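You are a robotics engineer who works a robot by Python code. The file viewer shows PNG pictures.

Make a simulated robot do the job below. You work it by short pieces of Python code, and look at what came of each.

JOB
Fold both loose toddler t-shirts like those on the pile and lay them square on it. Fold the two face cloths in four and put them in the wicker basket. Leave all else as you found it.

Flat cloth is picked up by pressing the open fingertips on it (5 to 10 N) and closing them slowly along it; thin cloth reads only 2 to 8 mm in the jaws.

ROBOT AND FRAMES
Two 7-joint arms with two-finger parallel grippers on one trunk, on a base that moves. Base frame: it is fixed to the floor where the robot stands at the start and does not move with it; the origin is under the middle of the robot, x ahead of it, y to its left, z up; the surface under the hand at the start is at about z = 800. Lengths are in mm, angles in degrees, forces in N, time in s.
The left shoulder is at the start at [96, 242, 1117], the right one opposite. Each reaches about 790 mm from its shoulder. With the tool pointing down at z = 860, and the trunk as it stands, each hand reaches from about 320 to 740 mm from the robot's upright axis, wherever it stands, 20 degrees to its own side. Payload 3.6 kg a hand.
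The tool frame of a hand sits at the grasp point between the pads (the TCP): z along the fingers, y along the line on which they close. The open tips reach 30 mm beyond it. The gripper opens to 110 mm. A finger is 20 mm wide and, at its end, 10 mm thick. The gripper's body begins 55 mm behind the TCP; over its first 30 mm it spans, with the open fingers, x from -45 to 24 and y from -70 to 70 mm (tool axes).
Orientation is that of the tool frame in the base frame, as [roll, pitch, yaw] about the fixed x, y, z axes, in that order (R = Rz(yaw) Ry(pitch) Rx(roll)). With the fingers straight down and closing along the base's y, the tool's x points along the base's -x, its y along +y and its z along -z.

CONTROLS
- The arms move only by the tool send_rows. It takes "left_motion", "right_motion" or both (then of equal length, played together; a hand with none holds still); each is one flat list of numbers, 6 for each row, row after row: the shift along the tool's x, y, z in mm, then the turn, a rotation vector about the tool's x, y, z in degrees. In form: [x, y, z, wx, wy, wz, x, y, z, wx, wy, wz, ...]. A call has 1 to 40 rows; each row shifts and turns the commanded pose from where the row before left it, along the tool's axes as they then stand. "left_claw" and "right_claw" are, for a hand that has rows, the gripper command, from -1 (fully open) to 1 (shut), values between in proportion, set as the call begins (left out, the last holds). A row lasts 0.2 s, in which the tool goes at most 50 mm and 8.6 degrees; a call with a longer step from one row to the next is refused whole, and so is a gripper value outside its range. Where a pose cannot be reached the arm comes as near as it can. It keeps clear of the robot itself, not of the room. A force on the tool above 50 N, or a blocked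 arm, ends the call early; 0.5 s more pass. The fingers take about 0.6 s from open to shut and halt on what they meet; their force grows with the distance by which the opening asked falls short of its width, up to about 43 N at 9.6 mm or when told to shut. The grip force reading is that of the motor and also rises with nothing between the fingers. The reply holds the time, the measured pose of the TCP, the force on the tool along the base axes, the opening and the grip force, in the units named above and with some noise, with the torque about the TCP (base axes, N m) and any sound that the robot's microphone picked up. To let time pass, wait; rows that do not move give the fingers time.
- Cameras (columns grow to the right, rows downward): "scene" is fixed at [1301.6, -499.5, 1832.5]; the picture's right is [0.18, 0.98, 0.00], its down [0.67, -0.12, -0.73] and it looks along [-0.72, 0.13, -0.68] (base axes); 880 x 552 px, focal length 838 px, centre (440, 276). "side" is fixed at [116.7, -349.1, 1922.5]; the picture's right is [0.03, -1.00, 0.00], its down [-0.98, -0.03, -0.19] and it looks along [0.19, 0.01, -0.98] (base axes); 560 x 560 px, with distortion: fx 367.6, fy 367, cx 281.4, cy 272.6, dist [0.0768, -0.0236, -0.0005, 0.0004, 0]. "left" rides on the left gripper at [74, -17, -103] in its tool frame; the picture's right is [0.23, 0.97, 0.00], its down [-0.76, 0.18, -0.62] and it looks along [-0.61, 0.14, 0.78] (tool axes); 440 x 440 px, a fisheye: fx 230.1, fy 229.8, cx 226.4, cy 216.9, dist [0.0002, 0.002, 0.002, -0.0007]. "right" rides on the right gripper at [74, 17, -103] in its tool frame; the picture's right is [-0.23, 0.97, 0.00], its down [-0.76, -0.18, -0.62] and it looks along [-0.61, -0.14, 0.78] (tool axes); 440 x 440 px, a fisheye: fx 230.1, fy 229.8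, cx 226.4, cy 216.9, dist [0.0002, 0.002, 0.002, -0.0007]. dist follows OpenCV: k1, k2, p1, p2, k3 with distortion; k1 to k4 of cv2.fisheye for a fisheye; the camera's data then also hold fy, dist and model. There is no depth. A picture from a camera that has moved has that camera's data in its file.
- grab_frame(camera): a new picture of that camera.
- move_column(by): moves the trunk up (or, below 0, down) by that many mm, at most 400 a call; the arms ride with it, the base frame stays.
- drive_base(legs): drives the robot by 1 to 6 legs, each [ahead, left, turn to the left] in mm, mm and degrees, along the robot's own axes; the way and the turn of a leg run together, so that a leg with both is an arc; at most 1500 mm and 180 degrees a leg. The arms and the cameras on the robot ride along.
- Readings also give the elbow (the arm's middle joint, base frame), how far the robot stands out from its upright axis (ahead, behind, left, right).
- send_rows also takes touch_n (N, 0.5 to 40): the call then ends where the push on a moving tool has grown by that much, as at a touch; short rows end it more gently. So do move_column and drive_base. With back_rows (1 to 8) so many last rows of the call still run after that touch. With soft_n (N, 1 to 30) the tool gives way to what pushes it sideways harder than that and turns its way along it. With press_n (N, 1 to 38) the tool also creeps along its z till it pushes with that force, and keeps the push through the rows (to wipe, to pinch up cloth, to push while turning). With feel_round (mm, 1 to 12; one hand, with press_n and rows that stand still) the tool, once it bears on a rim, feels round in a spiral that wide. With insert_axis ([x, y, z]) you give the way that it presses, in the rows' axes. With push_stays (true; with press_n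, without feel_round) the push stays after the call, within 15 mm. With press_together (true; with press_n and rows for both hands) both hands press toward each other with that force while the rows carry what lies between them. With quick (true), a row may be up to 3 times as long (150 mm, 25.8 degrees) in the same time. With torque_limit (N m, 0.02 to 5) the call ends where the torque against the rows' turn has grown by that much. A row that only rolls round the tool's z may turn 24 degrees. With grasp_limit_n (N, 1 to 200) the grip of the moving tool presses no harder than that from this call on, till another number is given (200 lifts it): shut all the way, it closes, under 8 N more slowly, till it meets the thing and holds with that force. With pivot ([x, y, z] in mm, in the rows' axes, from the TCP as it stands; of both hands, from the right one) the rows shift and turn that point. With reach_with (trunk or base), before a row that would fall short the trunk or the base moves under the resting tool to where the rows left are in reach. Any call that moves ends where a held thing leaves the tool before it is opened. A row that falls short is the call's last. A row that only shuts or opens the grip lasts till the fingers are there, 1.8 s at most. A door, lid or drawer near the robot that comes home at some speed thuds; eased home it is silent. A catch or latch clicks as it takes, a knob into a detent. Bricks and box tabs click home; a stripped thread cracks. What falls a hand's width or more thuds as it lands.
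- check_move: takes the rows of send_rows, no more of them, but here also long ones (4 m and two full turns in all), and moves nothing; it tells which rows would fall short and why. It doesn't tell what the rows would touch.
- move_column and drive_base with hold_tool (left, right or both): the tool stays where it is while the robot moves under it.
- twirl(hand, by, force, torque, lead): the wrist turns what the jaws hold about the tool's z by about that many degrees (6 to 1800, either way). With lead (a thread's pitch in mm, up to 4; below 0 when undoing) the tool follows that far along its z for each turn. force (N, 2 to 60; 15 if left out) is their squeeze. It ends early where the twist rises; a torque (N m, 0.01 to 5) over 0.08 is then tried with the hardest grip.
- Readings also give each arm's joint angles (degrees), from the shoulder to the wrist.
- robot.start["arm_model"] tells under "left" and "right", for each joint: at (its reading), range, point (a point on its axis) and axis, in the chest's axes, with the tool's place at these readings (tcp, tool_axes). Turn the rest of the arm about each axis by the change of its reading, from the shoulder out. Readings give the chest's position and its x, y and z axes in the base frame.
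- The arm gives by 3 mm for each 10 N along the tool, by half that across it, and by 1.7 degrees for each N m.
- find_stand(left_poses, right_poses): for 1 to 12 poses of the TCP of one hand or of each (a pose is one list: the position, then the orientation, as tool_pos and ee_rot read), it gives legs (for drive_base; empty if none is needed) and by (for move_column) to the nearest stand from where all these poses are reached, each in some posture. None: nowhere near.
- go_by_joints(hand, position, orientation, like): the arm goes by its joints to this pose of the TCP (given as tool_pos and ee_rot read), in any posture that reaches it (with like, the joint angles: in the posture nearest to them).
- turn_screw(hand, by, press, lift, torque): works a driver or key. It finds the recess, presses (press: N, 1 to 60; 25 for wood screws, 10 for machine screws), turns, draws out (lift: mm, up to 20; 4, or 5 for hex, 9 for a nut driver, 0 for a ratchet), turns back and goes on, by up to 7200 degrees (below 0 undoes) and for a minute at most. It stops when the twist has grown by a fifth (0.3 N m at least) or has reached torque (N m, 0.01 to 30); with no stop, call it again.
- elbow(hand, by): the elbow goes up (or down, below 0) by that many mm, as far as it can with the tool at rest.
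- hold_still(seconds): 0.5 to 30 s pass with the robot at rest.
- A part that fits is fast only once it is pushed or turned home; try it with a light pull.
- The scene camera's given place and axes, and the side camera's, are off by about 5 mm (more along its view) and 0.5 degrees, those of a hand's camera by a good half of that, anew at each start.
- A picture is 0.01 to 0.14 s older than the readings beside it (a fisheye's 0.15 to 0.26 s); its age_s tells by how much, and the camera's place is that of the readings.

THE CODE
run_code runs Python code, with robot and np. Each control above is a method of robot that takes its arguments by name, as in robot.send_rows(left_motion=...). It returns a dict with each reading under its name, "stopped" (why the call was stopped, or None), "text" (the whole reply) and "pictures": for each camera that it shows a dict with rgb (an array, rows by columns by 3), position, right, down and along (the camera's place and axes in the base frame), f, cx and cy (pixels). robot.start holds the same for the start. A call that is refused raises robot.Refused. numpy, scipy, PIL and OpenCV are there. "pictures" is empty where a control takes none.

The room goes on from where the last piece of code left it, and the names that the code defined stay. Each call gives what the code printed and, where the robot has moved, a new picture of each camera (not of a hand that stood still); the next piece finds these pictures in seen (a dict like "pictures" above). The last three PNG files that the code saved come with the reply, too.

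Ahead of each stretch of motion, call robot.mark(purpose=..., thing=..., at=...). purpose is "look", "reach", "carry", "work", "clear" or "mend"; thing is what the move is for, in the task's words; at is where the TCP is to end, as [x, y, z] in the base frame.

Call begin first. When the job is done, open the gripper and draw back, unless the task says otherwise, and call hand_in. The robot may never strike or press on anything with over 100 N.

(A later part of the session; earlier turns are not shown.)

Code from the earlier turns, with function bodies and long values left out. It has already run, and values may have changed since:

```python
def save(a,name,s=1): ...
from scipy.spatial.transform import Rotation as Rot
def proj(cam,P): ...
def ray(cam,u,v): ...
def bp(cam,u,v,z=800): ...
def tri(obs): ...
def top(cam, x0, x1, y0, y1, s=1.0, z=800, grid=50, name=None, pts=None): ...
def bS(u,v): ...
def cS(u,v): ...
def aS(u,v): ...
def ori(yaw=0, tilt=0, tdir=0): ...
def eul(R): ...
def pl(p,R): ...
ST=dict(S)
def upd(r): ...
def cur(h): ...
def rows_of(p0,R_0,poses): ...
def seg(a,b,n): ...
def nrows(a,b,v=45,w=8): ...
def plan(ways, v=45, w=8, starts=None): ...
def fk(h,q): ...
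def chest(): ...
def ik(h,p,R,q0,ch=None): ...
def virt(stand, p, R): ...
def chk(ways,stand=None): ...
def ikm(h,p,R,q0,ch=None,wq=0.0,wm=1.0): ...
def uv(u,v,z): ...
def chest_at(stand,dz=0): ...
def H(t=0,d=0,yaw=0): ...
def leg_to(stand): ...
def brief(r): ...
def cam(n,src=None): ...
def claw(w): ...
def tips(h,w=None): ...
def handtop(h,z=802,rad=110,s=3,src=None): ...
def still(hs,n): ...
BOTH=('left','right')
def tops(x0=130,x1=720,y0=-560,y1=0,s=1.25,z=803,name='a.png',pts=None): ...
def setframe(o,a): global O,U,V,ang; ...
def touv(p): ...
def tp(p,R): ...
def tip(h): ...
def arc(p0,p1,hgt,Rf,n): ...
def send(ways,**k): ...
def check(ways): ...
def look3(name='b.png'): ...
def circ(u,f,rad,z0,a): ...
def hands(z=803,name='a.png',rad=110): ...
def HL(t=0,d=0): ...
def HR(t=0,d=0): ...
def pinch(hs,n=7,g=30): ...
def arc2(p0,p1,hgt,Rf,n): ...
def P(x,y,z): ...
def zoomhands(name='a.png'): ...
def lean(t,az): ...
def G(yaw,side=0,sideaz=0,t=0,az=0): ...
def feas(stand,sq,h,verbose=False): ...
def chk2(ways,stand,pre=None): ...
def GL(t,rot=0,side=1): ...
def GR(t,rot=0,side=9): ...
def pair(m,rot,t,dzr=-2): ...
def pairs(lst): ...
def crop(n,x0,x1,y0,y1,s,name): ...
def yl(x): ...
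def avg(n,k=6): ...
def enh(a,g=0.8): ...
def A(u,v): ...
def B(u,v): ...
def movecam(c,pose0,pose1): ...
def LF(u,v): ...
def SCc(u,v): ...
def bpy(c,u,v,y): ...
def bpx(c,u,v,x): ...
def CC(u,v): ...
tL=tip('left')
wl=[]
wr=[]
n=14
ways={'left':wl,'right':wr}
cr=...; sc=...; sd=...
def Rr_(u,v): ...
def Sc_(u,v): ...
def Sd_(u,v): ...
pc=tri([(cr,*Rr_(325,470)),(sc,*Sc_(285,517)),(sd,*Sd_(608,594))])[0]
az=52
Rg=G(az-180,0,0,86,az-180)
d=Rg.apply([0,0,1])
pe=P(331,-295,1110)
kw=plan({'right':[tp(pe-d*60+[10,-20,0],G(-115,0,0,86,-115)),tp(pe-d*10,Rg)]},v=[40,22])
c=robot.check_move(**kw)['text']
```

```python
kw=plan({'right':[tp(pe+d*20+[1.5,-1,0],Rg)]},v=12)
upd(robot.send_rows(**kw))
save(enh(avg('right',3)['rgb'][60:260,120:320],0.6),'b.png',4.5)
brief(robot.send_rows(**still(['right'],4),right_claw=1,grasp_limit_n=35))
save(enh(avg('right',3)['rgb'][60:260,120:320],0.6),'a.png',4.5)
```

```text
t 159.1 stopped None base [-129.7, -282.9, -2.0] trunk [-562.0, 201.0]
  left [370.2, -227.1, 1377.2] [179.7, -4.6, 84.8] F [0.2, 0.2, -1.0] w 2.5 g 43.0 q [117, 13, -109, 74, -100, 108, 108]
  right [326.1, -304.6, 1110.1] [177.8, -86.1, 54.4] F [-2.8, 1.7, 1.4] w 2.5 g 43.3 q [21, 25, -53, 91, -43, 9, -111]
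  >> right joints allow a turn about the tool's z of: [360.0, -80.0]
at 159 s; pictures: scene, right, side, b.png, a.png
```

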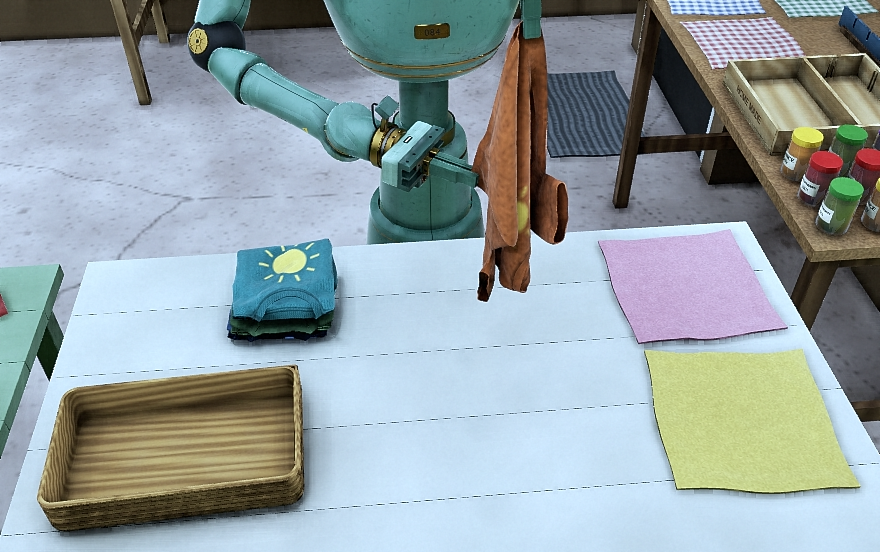

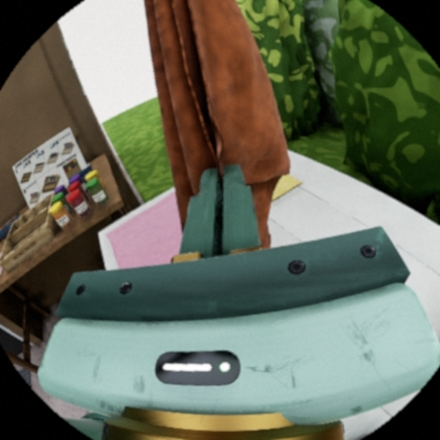

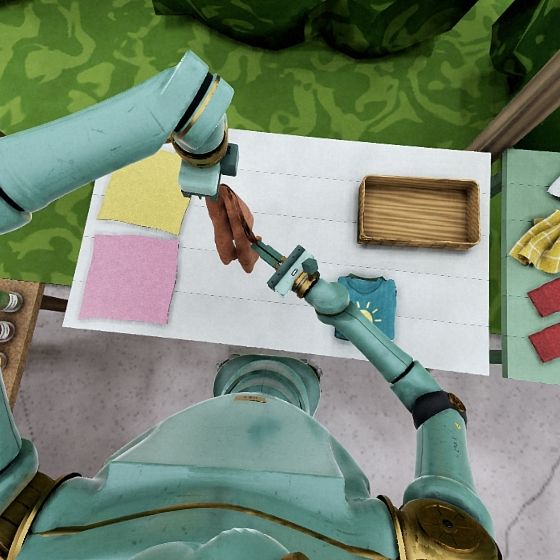

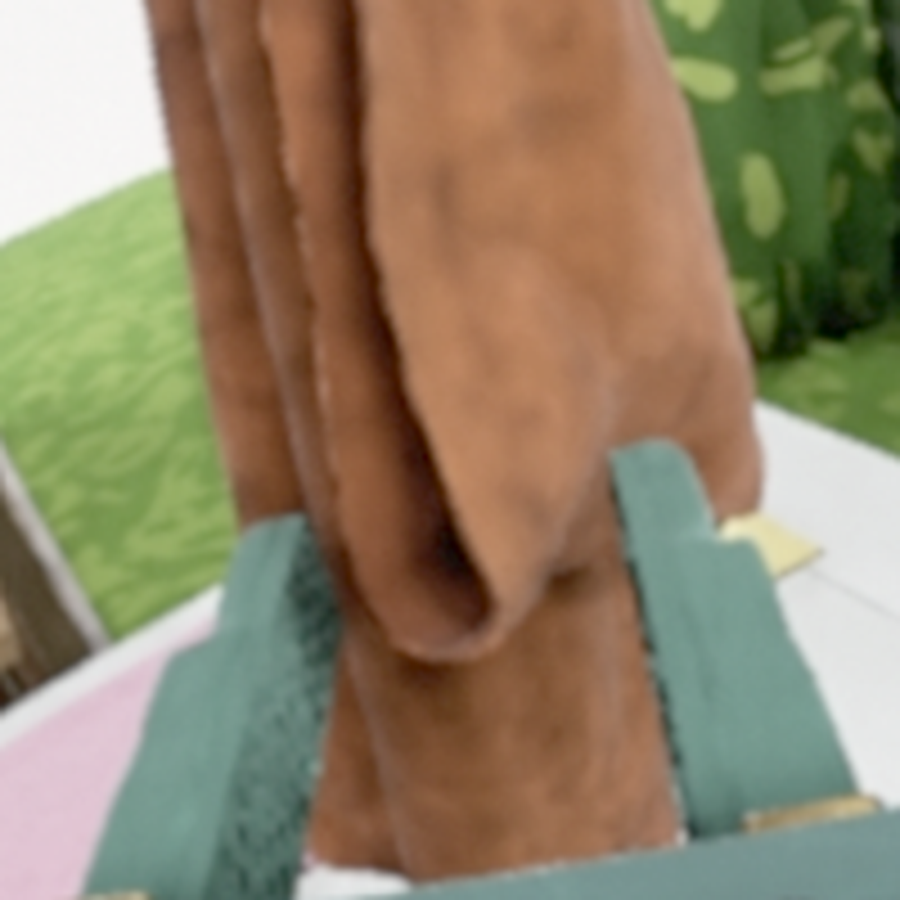

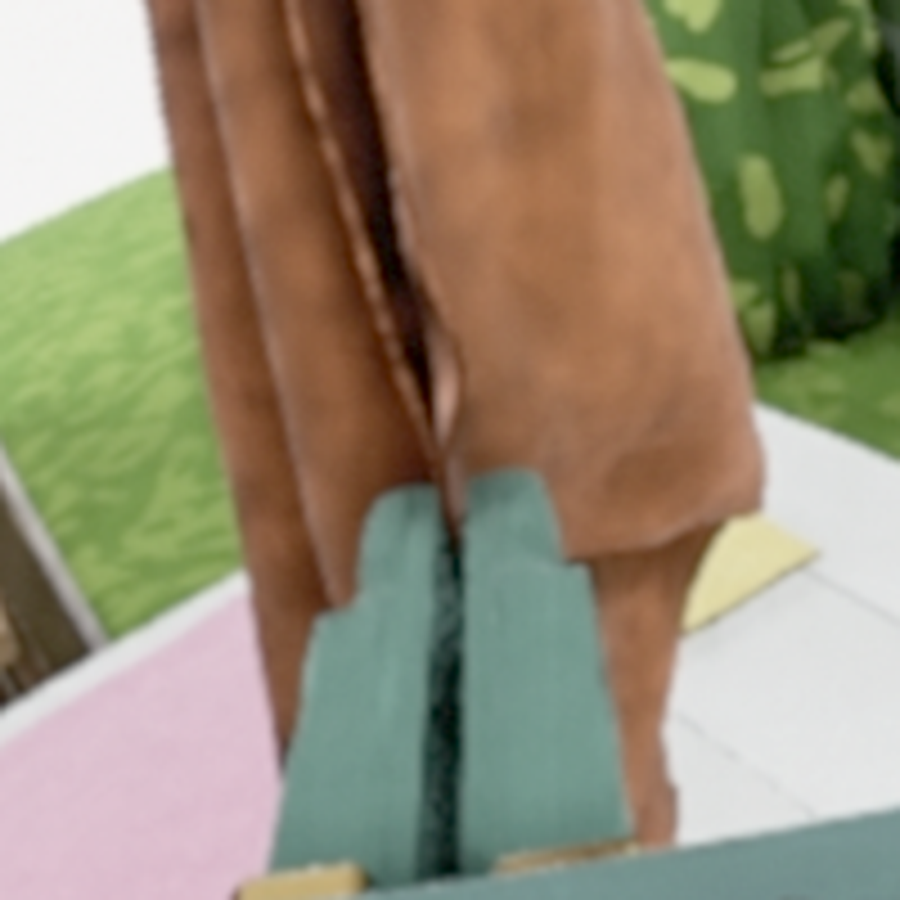

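```python
robot.mark(purpose='work',thing='orange t-shirt, spread it by the hem',at=[312,-412,1330])
tL=tip('left'); tR=tip('right'); dv=tR-tL; print(dv,np.linalg.norm(dv)); wl=[];wr=[]; n=16
a_0=np.degrees(np.arctan2(-dv[1],-dv[2])); r0=np.hypot(dv[1],dv[2])
for k in range(1,n+1):
    s=k/n; pl_=tL+(P(330,-152,1300)-tL)*s
    a=np.radians(a_0+(90-a_0)*s); rad=r0+(252-r0)*s
    pr=pl_+[dv[0]+(-18-dv[0])*s,-rad*np.sin(a),-rad*np.cos(a)]
    yz=-128+34*min(1,1.5*s)
    wl.append(tp(pl_,G(265+s,0,0,-5+15*s,85+s))); wr.append(tp(pr,G(yz,0,0,86-76*s,yz)))
ways={'left':wl,'right':wr}; c=check(ways); print(c)
if c.startswith('every'):
    send(ways); brief(robot.hold_still(seconds=1)); sc=avg('scene',3); sd=avg('side',3); save(enh(sc['rgb'][0:300,250:640]),'a.png',3.4); save(enh(sd['rgb'][165:300,180:365]),'b.png',6)
```

```text
[ -26.12768813  -56.23359185 -239.23599829] 247.14112530021472
every row is in reach
t 162.8 stopped None base [-129.7, -282.8, -2.0] trunk [-562.0, 201.0]
  left [328.9, -146.9, 1327.4] [-179.5, 9.9, 86.5] F [0.3, -0.9, -0.6] w 2.5 g 43.3 q [109, 39, -104, 98, -98, 94, 117]
  right [311.5, -407.1, 1329.9] [180.0, -9.7, 85.7] F [-0.7, 0.7, 0.0] w 2.5 g 43.2 q [127, 25, -127, 99, -72, 71, -54]
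  >> left joints allow a turn about the tool's z of: [290.0, -50.0] | right joints allow a turn about the tool's z of: [230.0, -120.0]
t 163.8 stopped None base [-129.7, -282.9, -2.0] trunk [-562.0, 201.0]
  left [329.6, -147.3, 1328.1] [-179.5, 9.9, 86.5] F [0.1, -0.4, -0.6] w 2.5 g 42.3 q [110, 39, -104, 98, -98, 94, 117]
  right [311.8, -407.5, 1329.6] [-179.9, -9.8, 85.7] F [-0.6, 0.4, 0.0] w 2.5 g 43.0 q [127, 25, -127, 99, -72, 71, -54]
at 164 s; pictures: scene, right, left, side, a.png, b.png
```

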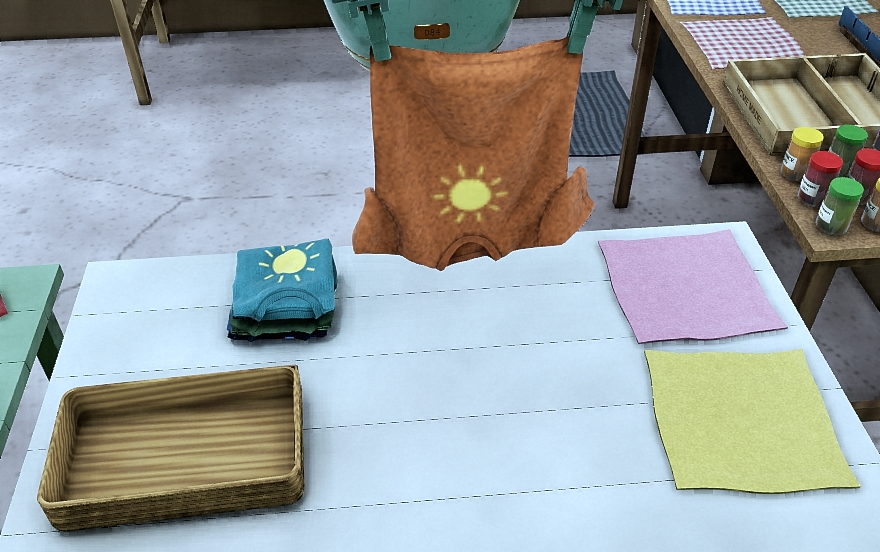

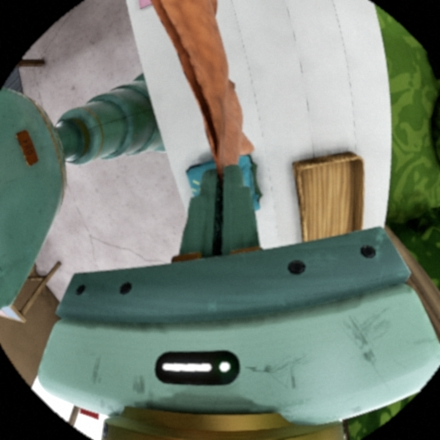

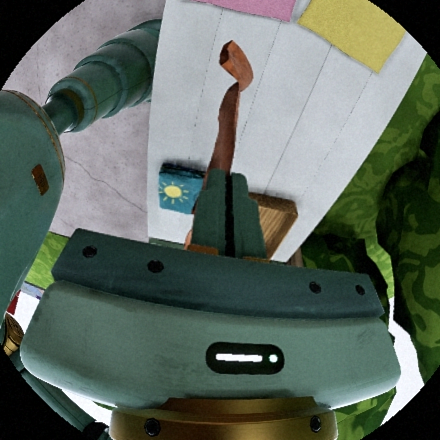

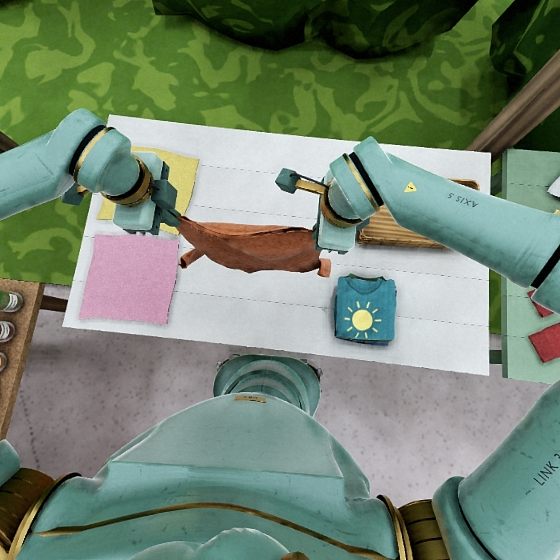

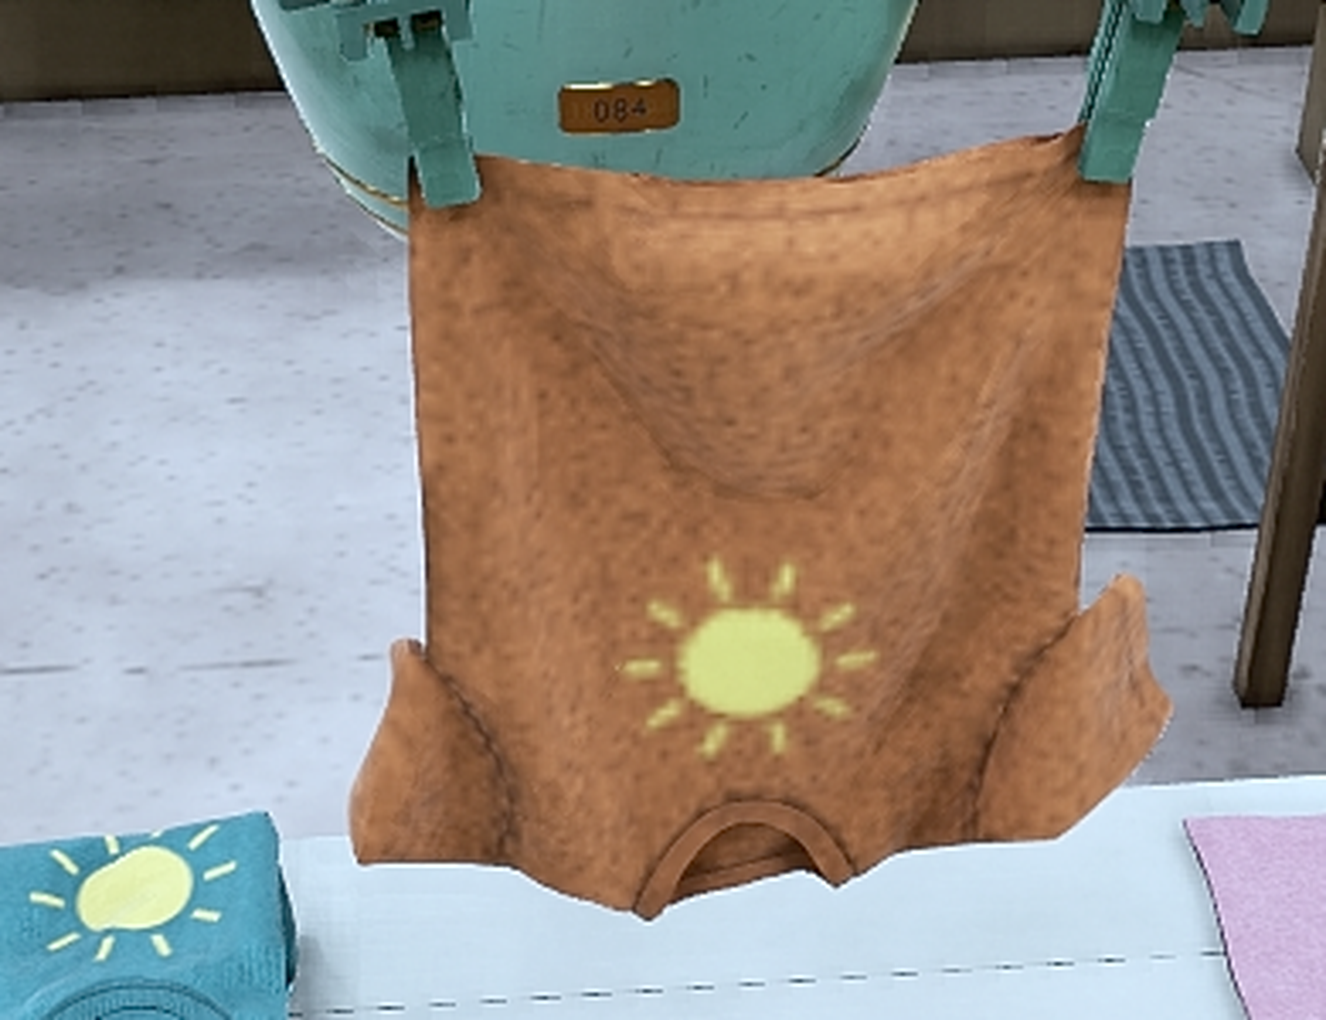

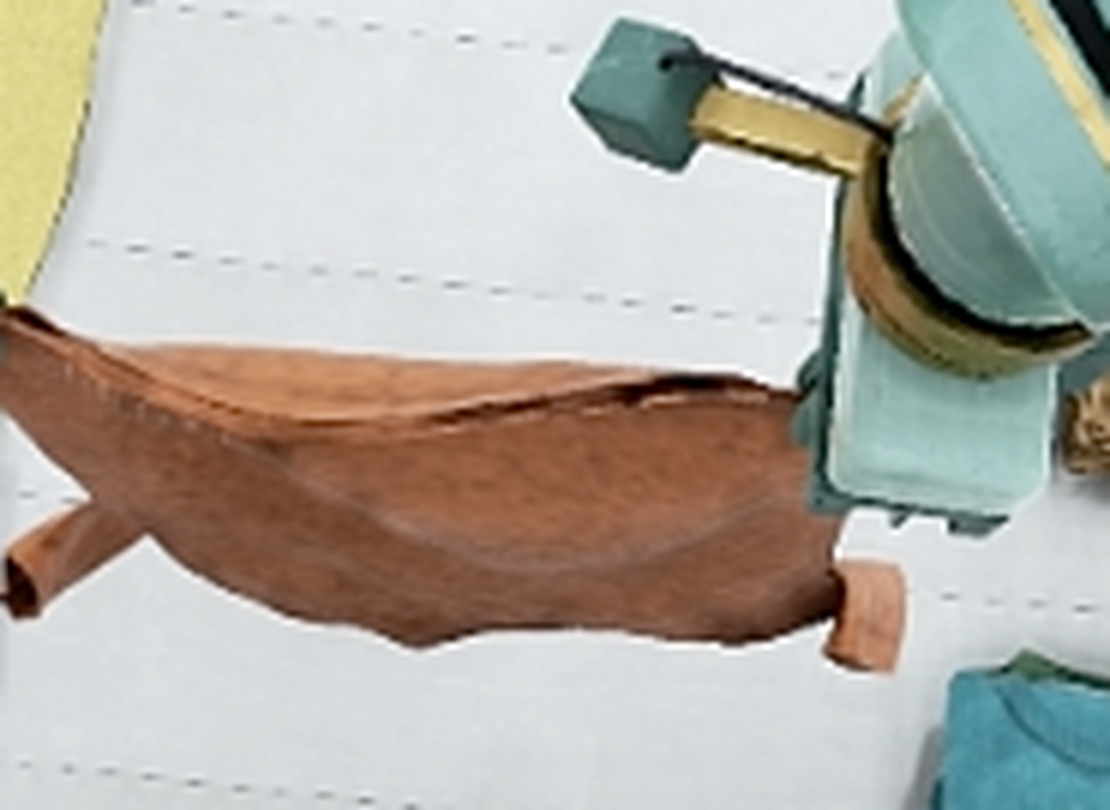

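```python
def wmargin(h,tipp,leanv,st):
    # st: Nx3 stands ; wrist centre margin in mm
    w=np.array(tipp,float)+220*np.array(leanv)
    hd=np.radians(st[:,2]); f=np.stack([np.cos(hd),np.sin(hd)],1); l=np.stack([-np.sin(hd),np.cos(hd)],1)
    sg=1 if h=='left' else -1
    sh=st[:,:2]+98*f+sg*242*l; d=w[:2]-sh; ah=(d*f).sum(1); inw=-sg*(d*l).sum(1); dz=w[2]-1117
    D=np.sqrt(ah**2+inw**2+dz**2)
    m=np.minimum(595-D,D-260); m=np.minimum(m,ah-190)
    m2=np.where(inw>115,282-np.sqrt((ah-285)**2+(inw-115)**2+dz**2*0.3),999)
    return np.minimum(m,m2)
gx,gy,gh=np.meshgrid(np.arange(-260,1,15),np.arange(-620,60,20),np.arange(-50,51,5),indexing='ij')
STS=np.stack([gx.ravel(),gy.ravel(),gh.ravel()],1).astype(float); STS=STS[(126+0.0773*STS[:,1]-STS[:,0])>150]
def lv(t,d2): return np.r_[np.sin(np.radians(t))*np.array(d2),np.cos(np.radians(t))]
def best(items):
    m=np.min([wmargin(h,p,l,STS) for h,p,l in items],0); sc_=np.minimum(m,45)-0.25*np.abs(STS[:,2]+4); i=np.argmax(sc_); return round(m[i]),STS[i].astype(int).tolist()
for phi,c in [(-4,(425,-280)),(-20,(420,-275)),(-35,(410,-280)),(-50,(410,-285)),(-65,(420,-280)),(-94,(430,-270))]:
    u=np.array([np.cos(np.radians(phi)),np.sin(np.radians(phi))]); v=np.array([-u[1],u[0]]); o=np.array(c)-195*u
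    Q=lambda a,b,z=805: np.r_[o+a*u+b*v,z]
    out=[]
    for sg in(1,-1):
        r_=[]
        for hs,hh in(('left','right'),('right','left')):
            r_.append(best([(hs,Q(120,sg*215),lv(4,sg*v)),(hs,Q(120,-sg*30,838),lv(36,-sg*v)),(hh,Q(372,sg*142),lv(4,sg*v)),(hh,Q(372,sg*45,825),lv(42,-sg*v))])+(hs,))
        out.append(max(r_))
    hf=best([(h,Q(a,sg*62,z),lv(t,u)) for h,sg in(('left',1),('right',-1)) for a,z,t in((15,805,-5),(355,840,33))])
    print(phi,'A',out[0],'B',out[1],'half',hf,'| cuffs',Q(100,238)[:2].round(),Q(100,-238)[:2].round(),'hem',Q(390,150)[:2].round(),Q(390,-150)[:2].round())
```

```text
-4 A (-62, [-50, -320, 15], 'left') B (-60, [-35, -120, -30], 'right') half (-99, [-50, -320, 0]) | cuffs [347. -36.] [ 314. -511.] hem [ 630. -144.] [ 609. -443.]
-20 A (-37, [-65, -400, 30], 'left') B (-35, [-65, -500, 35], 'left') half (-84, [-50, -300, -10]) | cuffs [412. -19.] [ 249. -466.] hem [ 655. -201.] [ 552. -483.]
-35 A (-5, [-65, -400, 30], 'left') B (-5, [-65, -520, 35], 'left') half (-62, [-50, -320, -15]) | cuffs [469. -31.] [ 196. -420.] hem [ 656. -269.] [ 484. -515.]
-50 A (-1, [-65, -300, 15], 'left') B (-5, [-80, -480, 25], 'left') half (-62, [-50, -260, -20]) | cuffs [531. -59.] [ 167. -365.] hem [ 650. -338.] [ 420. -531.]
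-65 A (1, [-50, -280, 5], 'left') B (-5, [-110, -260, 5], 'left') half (-71, [-35, -140, -35]) | cuffs [596. -93.] [ 164. -294.] hem [ 638. -393.] [ 366. -520.]
-94 A (-10, [-50, -220, -15], 'left') B (-2, [-95, -220, -10], 'left') half (-103, [-50, -180, -20]) | cuffs [ 674. -192.] [ 199. -159.] hem [ 566. -475.] [ 267. -454.]
at 164 s; pictures: none, as the robot has not moved
```

```python
phi=-50; u2=np.array([np.cos(np.radians(phi)),np.sin(np.radians(phi))]); v2=np.array([-u2[1],u2[0]])
N=np.array([275,-131.]); HS=131.5
def hem(s,z,t,ph=phi,c=None,hs=HS,side=8):
    c=N+u2*s if c is None else np.array(c,float); vv=np.array([-np.sin(np.radians(ph)),np.cos(np.radians(ph))])
    return tp(np.r_[c+vv*hs,z],G(270+ph,side,90+ph,t,ph)),tp(np.r_[c-vv*hs,z-1],G(-90+ph,side,-90+ph,t,ph))
def hems(l): pp=[hem(*a) for a in l]; return {'left':[a for a,b in pp],'right':[b for a,b in pp]}
S1=(-134,-160,-22)
w1=hems([(0,1270,0,-30,(280,-250)),(-50,1215,5),(10,1140,8),(95,1040,10)])
print(chk2(w1,S1))
S2=(S1[0]+128*u2[0],S1[1]+128*u2[1],-22); print(S2)
for t in (0,10,20):
    w3=hems([(223,1040,10),(300,940,12),(372,824,t)])
    for dz,ah in((0,0),):
        ch0=(np.array([S2[0],S2[1],0])+Rot.from_euler('z',-22,degrees=True).apply([79.5+12,0,1070]),(Rot.from_euler('z',-22,degrees=True)*Rot.from_euler('y',14,degrees=True)).as_matrix())
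        for h in BOTH:
            q=np.array(ST[h+'_joint angles'])
            for p,R in w3[h]: q,e,el=ikm(h,p,R,q,ch0)
            print(t,h,q.round(),round(e,1))
```

```text
every row is in reach
(np.float64(-51.72318596012296), np.float64(-258.05368871922917), -22)
0 left [ 106.   24.  -99.   59. -107.  100.   64.] 0.0
0 right [ 109.   24. -101.  100. -114.   87.  -12.] 0.0
10 left [ 106.   13. -104.   38. -108.  114.   49.] 0.0
10 right [ 105.   25.  -97.   93. -106.   89.  -22.] 0.0
20 left [ 103.   -1. -114.   11. -112.  131.   28.] 13.6
20 right [102.  25. -94.  85. -99.  93. -31.] 0.0
at 166 s; pictures: scene, side
```

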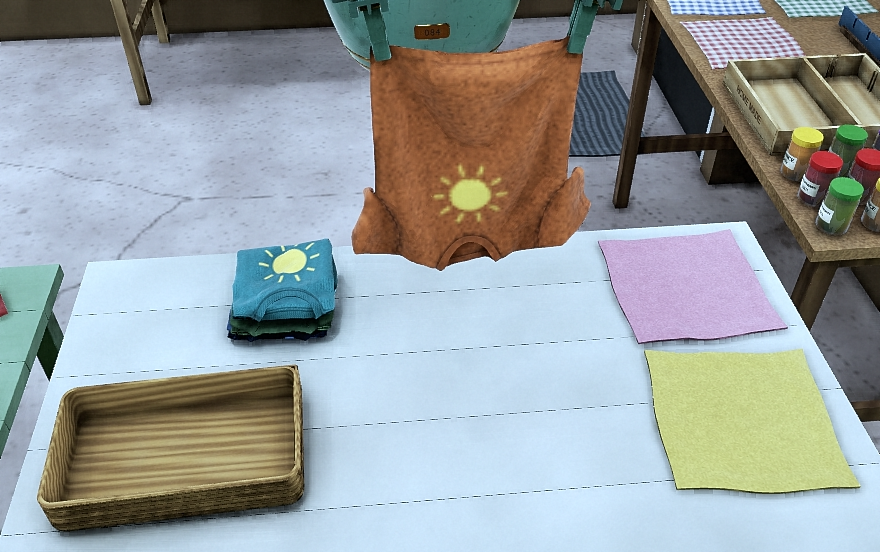

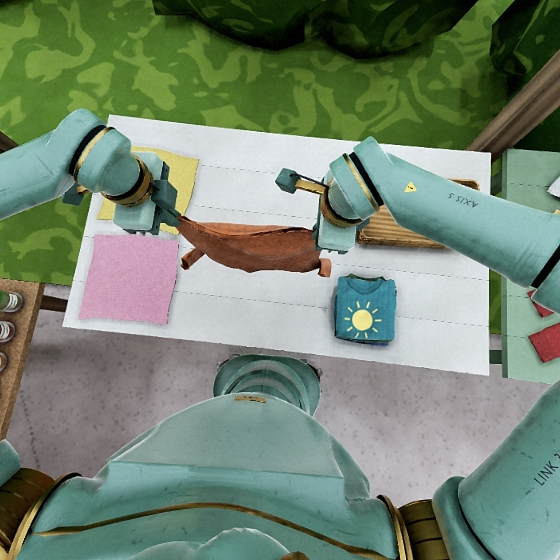

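```python
pp,e=tri([(sc,432,31),(sd,250,398)]); cp,cR=chest(); pc_=cR.T@(pp-cp); print(pp,e,pc_)
for dz,ahd,tl in((0,79.5,12.3),(-50,91,14),(-120,108,17)):
    print(dz,(Rot.from_euler('y',tl,degrees=True).apply(pc_)+[ahd,0,1120.6+dz]).round())
robot.mark(purpose='work',thing='orange t-shirt, lay it flat, face down',at=[514,-416,855])
brief(robot.drive_base(legs=[leg_to(S1)]))
tL,tR=tip('left'),tip('right'); c0=(tL+tR)/2; dv=tL-tR; ph0=np.degrees(np.arctan2(dv[1],dv[0]))-90; print(c0,ph0,np.linalg.norm(dv))
l=[]; c1=N-u2*52
for k in range(1,9):
    s=k/8; l.append((0,1300+(1222-1300)*s,5*s,ph0+(phi-ph0)*s,c0[:2]+(c1-c0[:2])*(1-(1-s)**1.3),126+(HS-126)*s,10-2*s))
l+=[(-50,1212,5),(-48,1206,5)]
ways=hems(l); c=check(ways); print(c)
if c.startswith('every'):
    send(ways); save(enh(avg('scene',2)['rgb'][0:330,330:700]),'a.png',3.4)
```

```text
[  16.9295117 -291.8661552 1180.2905452] [0.5, 0.5] [ 143.16069106   -1.06560942 -266.36612374]
0 [163.  -1. 830.]
-50 [165.  -1. 778.]
-120 [167.  -1. 704.]
t 168.0 stopped None base [-135.0, -164.7, -21.5] trunk [-562.0, 201.0]
  left [344.9, -184.2, 1327.8] [-179.9, 9.8, 66.9] F [0.4, 0.1, -0.7] w 2.5 g 43.1 q [110, 39, -104, 98, -98, 94, 117]
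  right [242.0, -425.1, 1329.7] [-179.9, -9.8, 66.6] F [-0.7, 0.7, -0.6] w 2.5 g 42.9 q [127, 25, -127, 99, -72, 71, -54]
[ 293.41417497 -304.63460835 1299.18780807] -23.124781452091838 251.7509228834893
every row is in reach
t 170.6 stopped None base [-135.0, -164.6, -21.5] trunk [-562.0, 201.0]
  left [350.0, -8.1, 1236.2] [-174.9, 7.9, 40.8] F [-0.3, 0.3, -0.3] w 2.5 g 42.9 q [107, 62, -116, 107, -106, 96, 74]
  right [141.7, -182.4, 1234.2] [-175.0, -8.3, 39.3] F [-0.3, 0.9, 0.0] w 2.5 g 42.8 q [126, -9, -122, 114, -77, 42, 32]
  >> left joints allow a turn about the tool's z of: [240.0, -100.0] | right joints allow a turn about the tool's z of: [170.0, -120.0]
at 171 s; pictures: scene, right, left, side, a.png
```

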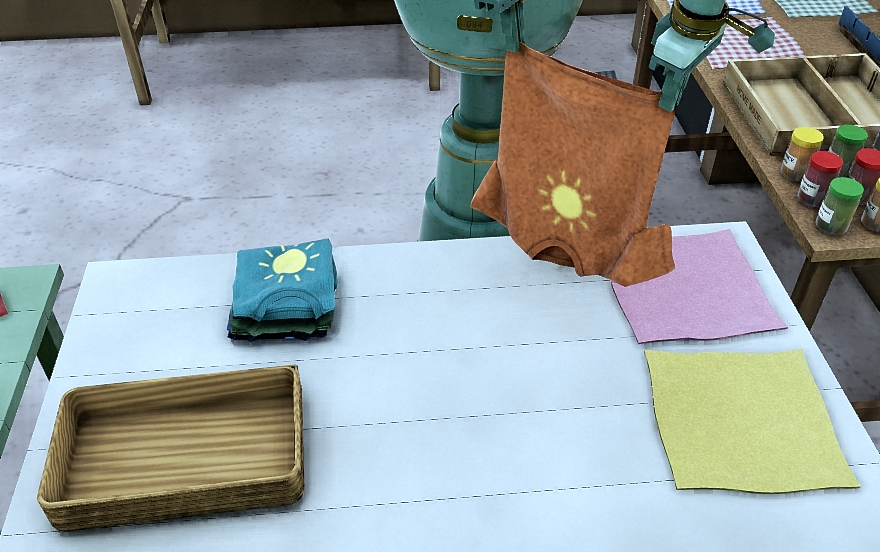

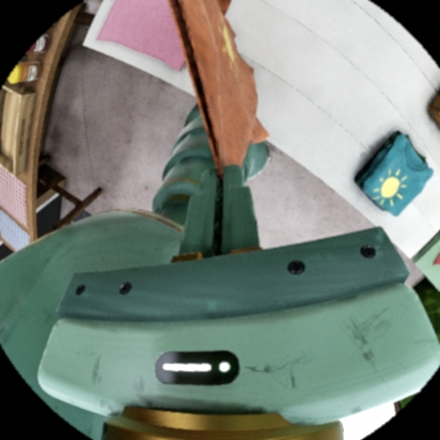

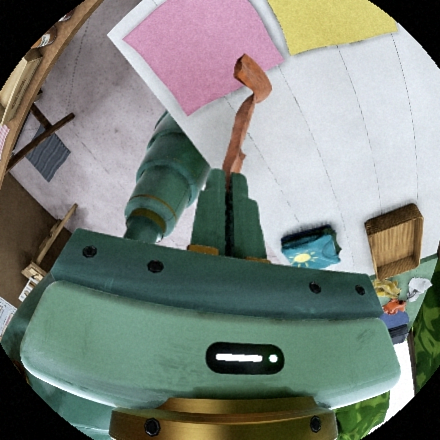

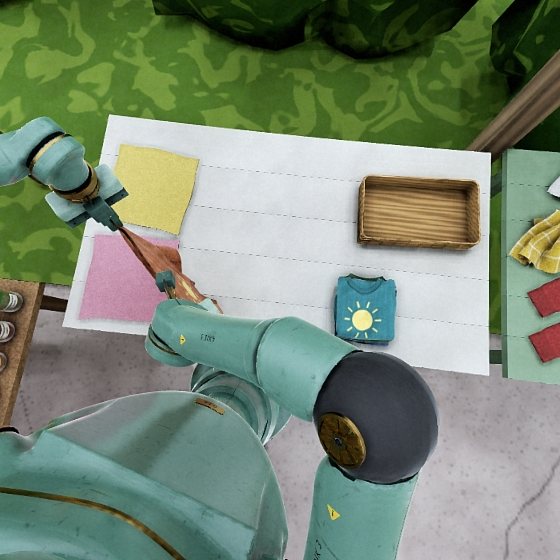

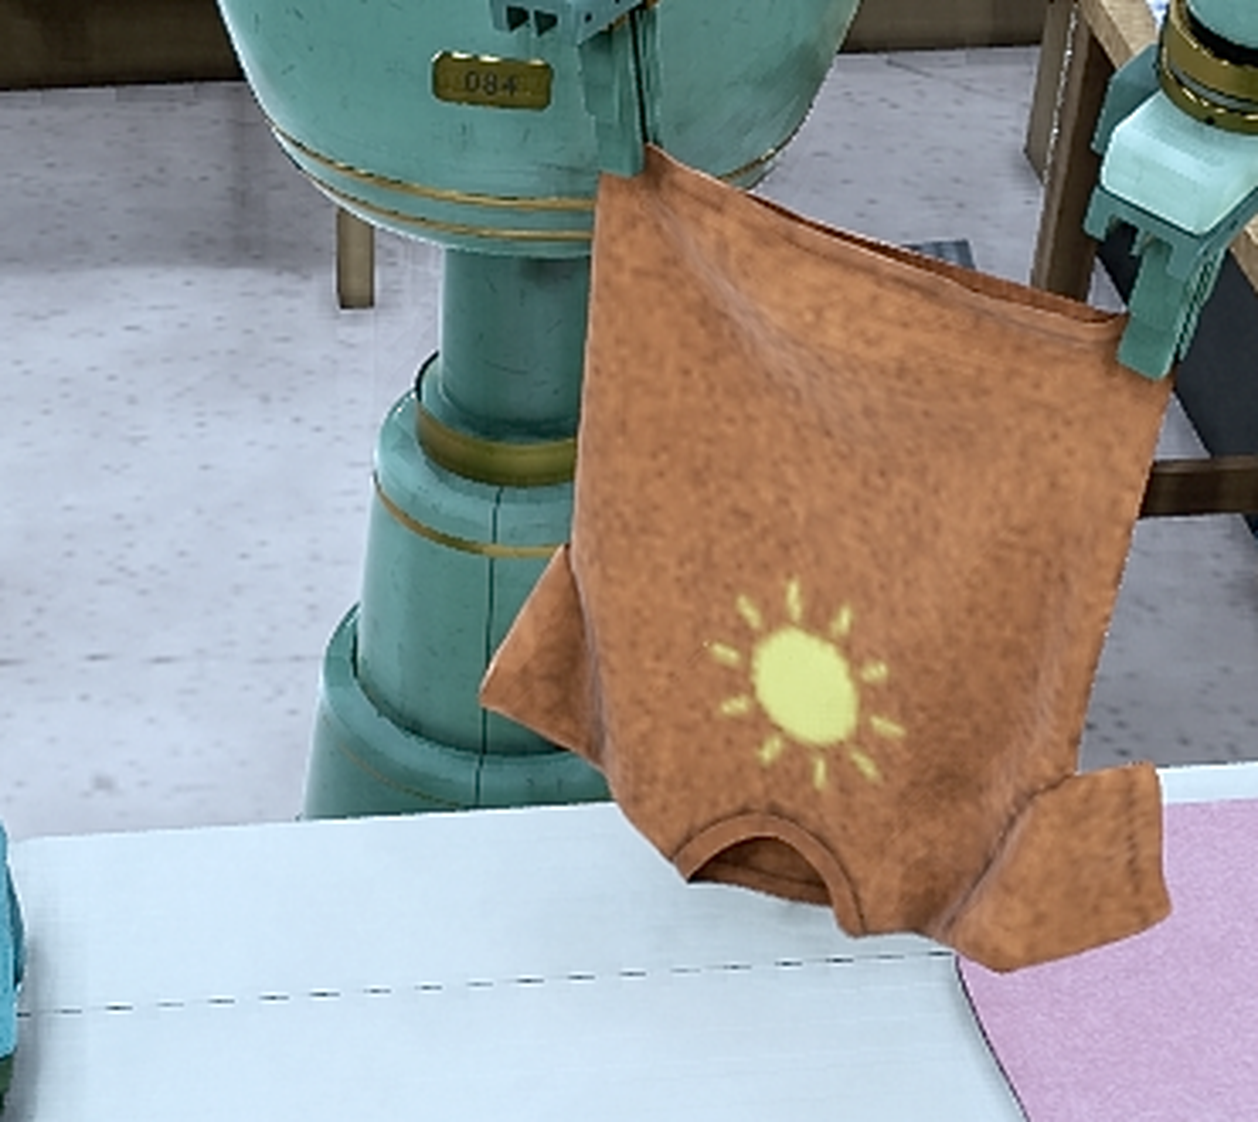

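```python
l=[(-38,1196,5),(-22,1183,6),(-4,1167,7),(14,1149,8),(32,1129,8),(50,1108,9),(67,1086,9),(83,1063,10),(97,1040,10)]
ways=hems(l); c=check(ways); print(c)
if c.startswith('every'):
    send(ways); save(enh(avg('scene',2)['rgb'][120:400,380:720]),'a.png',3.4); tops(80,640,-560,60,1.1,name='b.png')
```

```text
every row is in reach
t 175.5 stopped None base [-135.0, -164.6, -21.5] trunk [-562.0, 201.0]
  left [443.8, -122.4, 1069.1] [-170.1, 8.1, 41.4] F [-0.1, -0.3, -0.5] w 2.5 g 43.3 q [80, 23, -114, 49, -95, 87, 59]
  right [235.9, -297.0, 1068.6] [-170.3, -7.5, 38.7] F [-0.3, 0.5, 0.0] w 2.5 g 42.6 q [94, 3, -132, 86, -83, 45, -1]
  >> left joints allow a turn about the tool's z of: [230.0, -110.0] | right joints allow a turn about the tool's z of: [180.0, -170.0]
at 176 s; pictures: scene, right, left, side, a.png, b.png
```

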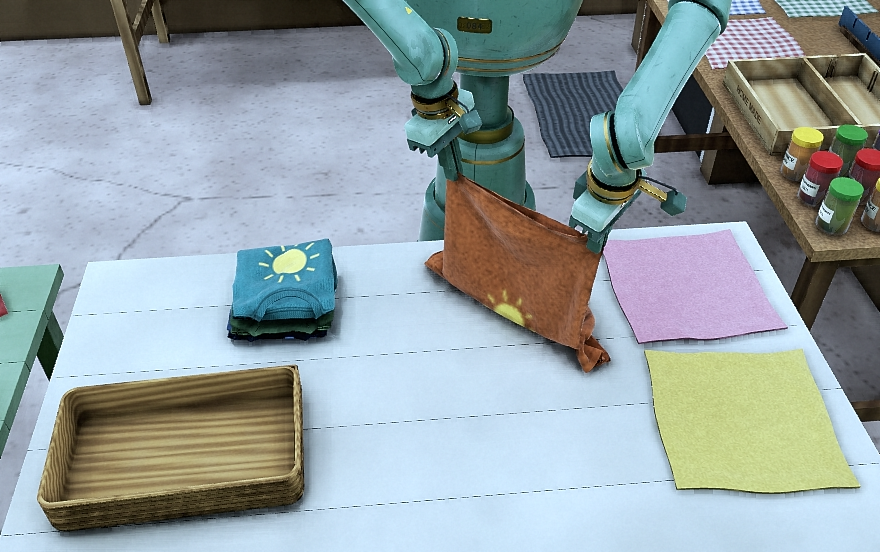

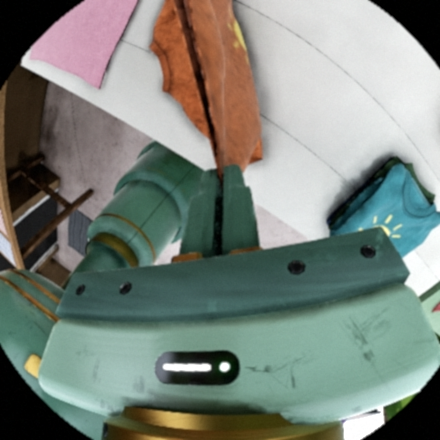

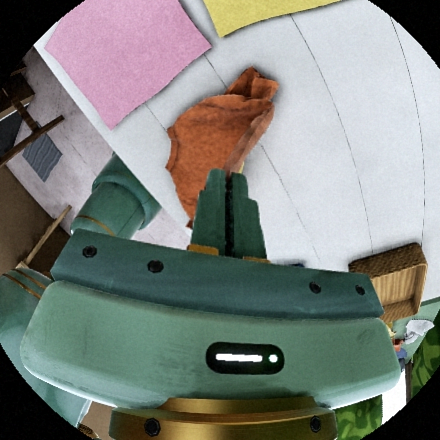

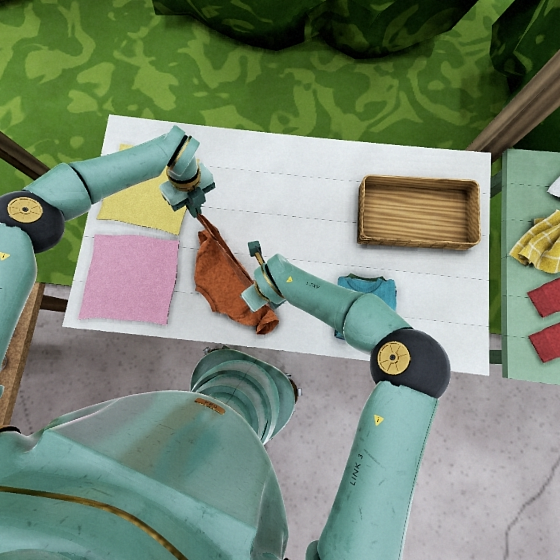

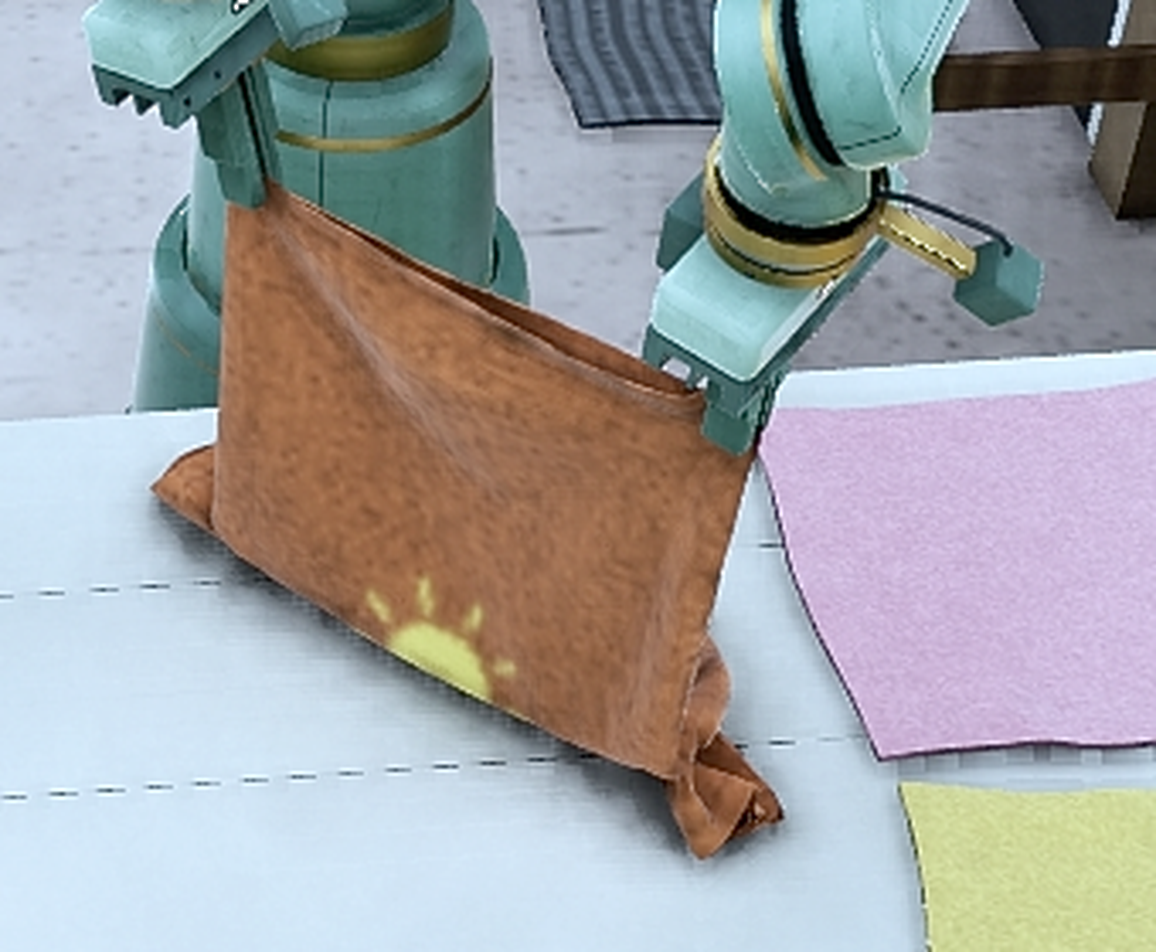

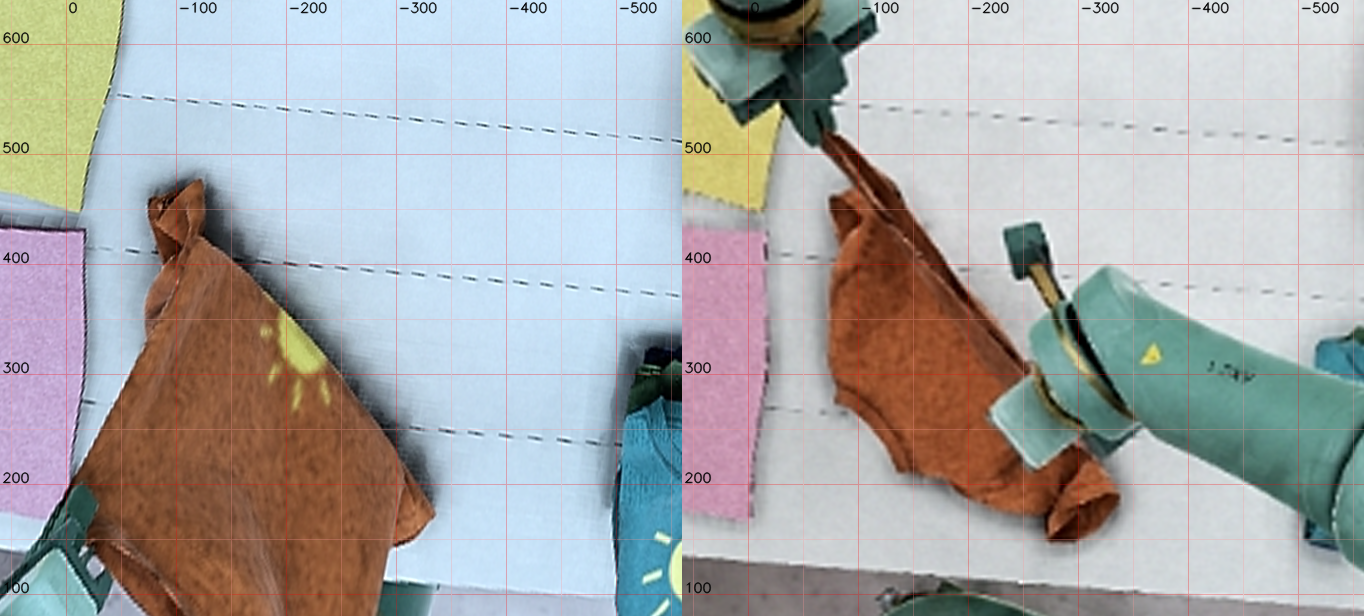

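```python
x,y,hd=ST['robot x, y, heading']
brief(robot.drive_base(legs=[leg_to((x+126*u2[0],y+126*u2[1],hd))]))
brief(robot.move_column(by=-328,hold_tool='both'))
c0=(tip('left')+tip('right'))/2; s0=(c0[:2]-N)@u2; print(c0,s0,(c0[:2]-N)@v2)
l=[(s0+(372-s0)*a,z,t) for a,z,t in[(0.1,1020,10),(0.25,995,10),(0.4,968,10),(0.55,940,10),(0.68,913,9),(0.8,886,8),(0.9,860,7),(0.97,838,6),(1.0,824,6)]]
ways=hems(l); c=check(ways); print(c)
save(enh(avg('scene',2)['rgb'][120:440,380:720]),'a.png',3.4)
```

```text
t 178.7 stopped None base [-49.4, -256.5, -21.4] trunk [-560.0, 204.0]
  left [523.0, -217.4, 1069.1] [-170.1, 8.1, 41.5] F [-0.1, -0.5, -0.7] w 2.5 g 43.4 q [81, 23, -114, 49, -95, 87, 59]
  right [314.9, -391.8, 1068.9] [-170.3, -7.5, 38.7] F [-0.3, 0.8, -0.5] w 2.5 g 42.9 q [94, 3, -132, 86, -83, 45, -1]
t 184.2 stopped None base [-49.3, -256.5, -21.4] trunk [-232.0, 532.0]
  left [523.2, -218.2, 1069.6] [-170.3, 8.1, 41.2] F [0.2, -0.5, -0.8] w 2.5 g 43.0 q [134, 39, -114, 84, -97, 121, 60]
  right [315.2, -392.9, 1069.8] [-170.2, -7.6, 38.9] F [-0.4, 1.2, -0.2] w 2.5 g 43.1 q [143, 16, -109, 108, -67, 77, -5]
[ 415.88586579 -301.8060716  1040.41067935] 221.4047309084041 -1.8671918814352395
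every row is in reach
at 184 s; pictures: scene, right, left, side, a.png
```

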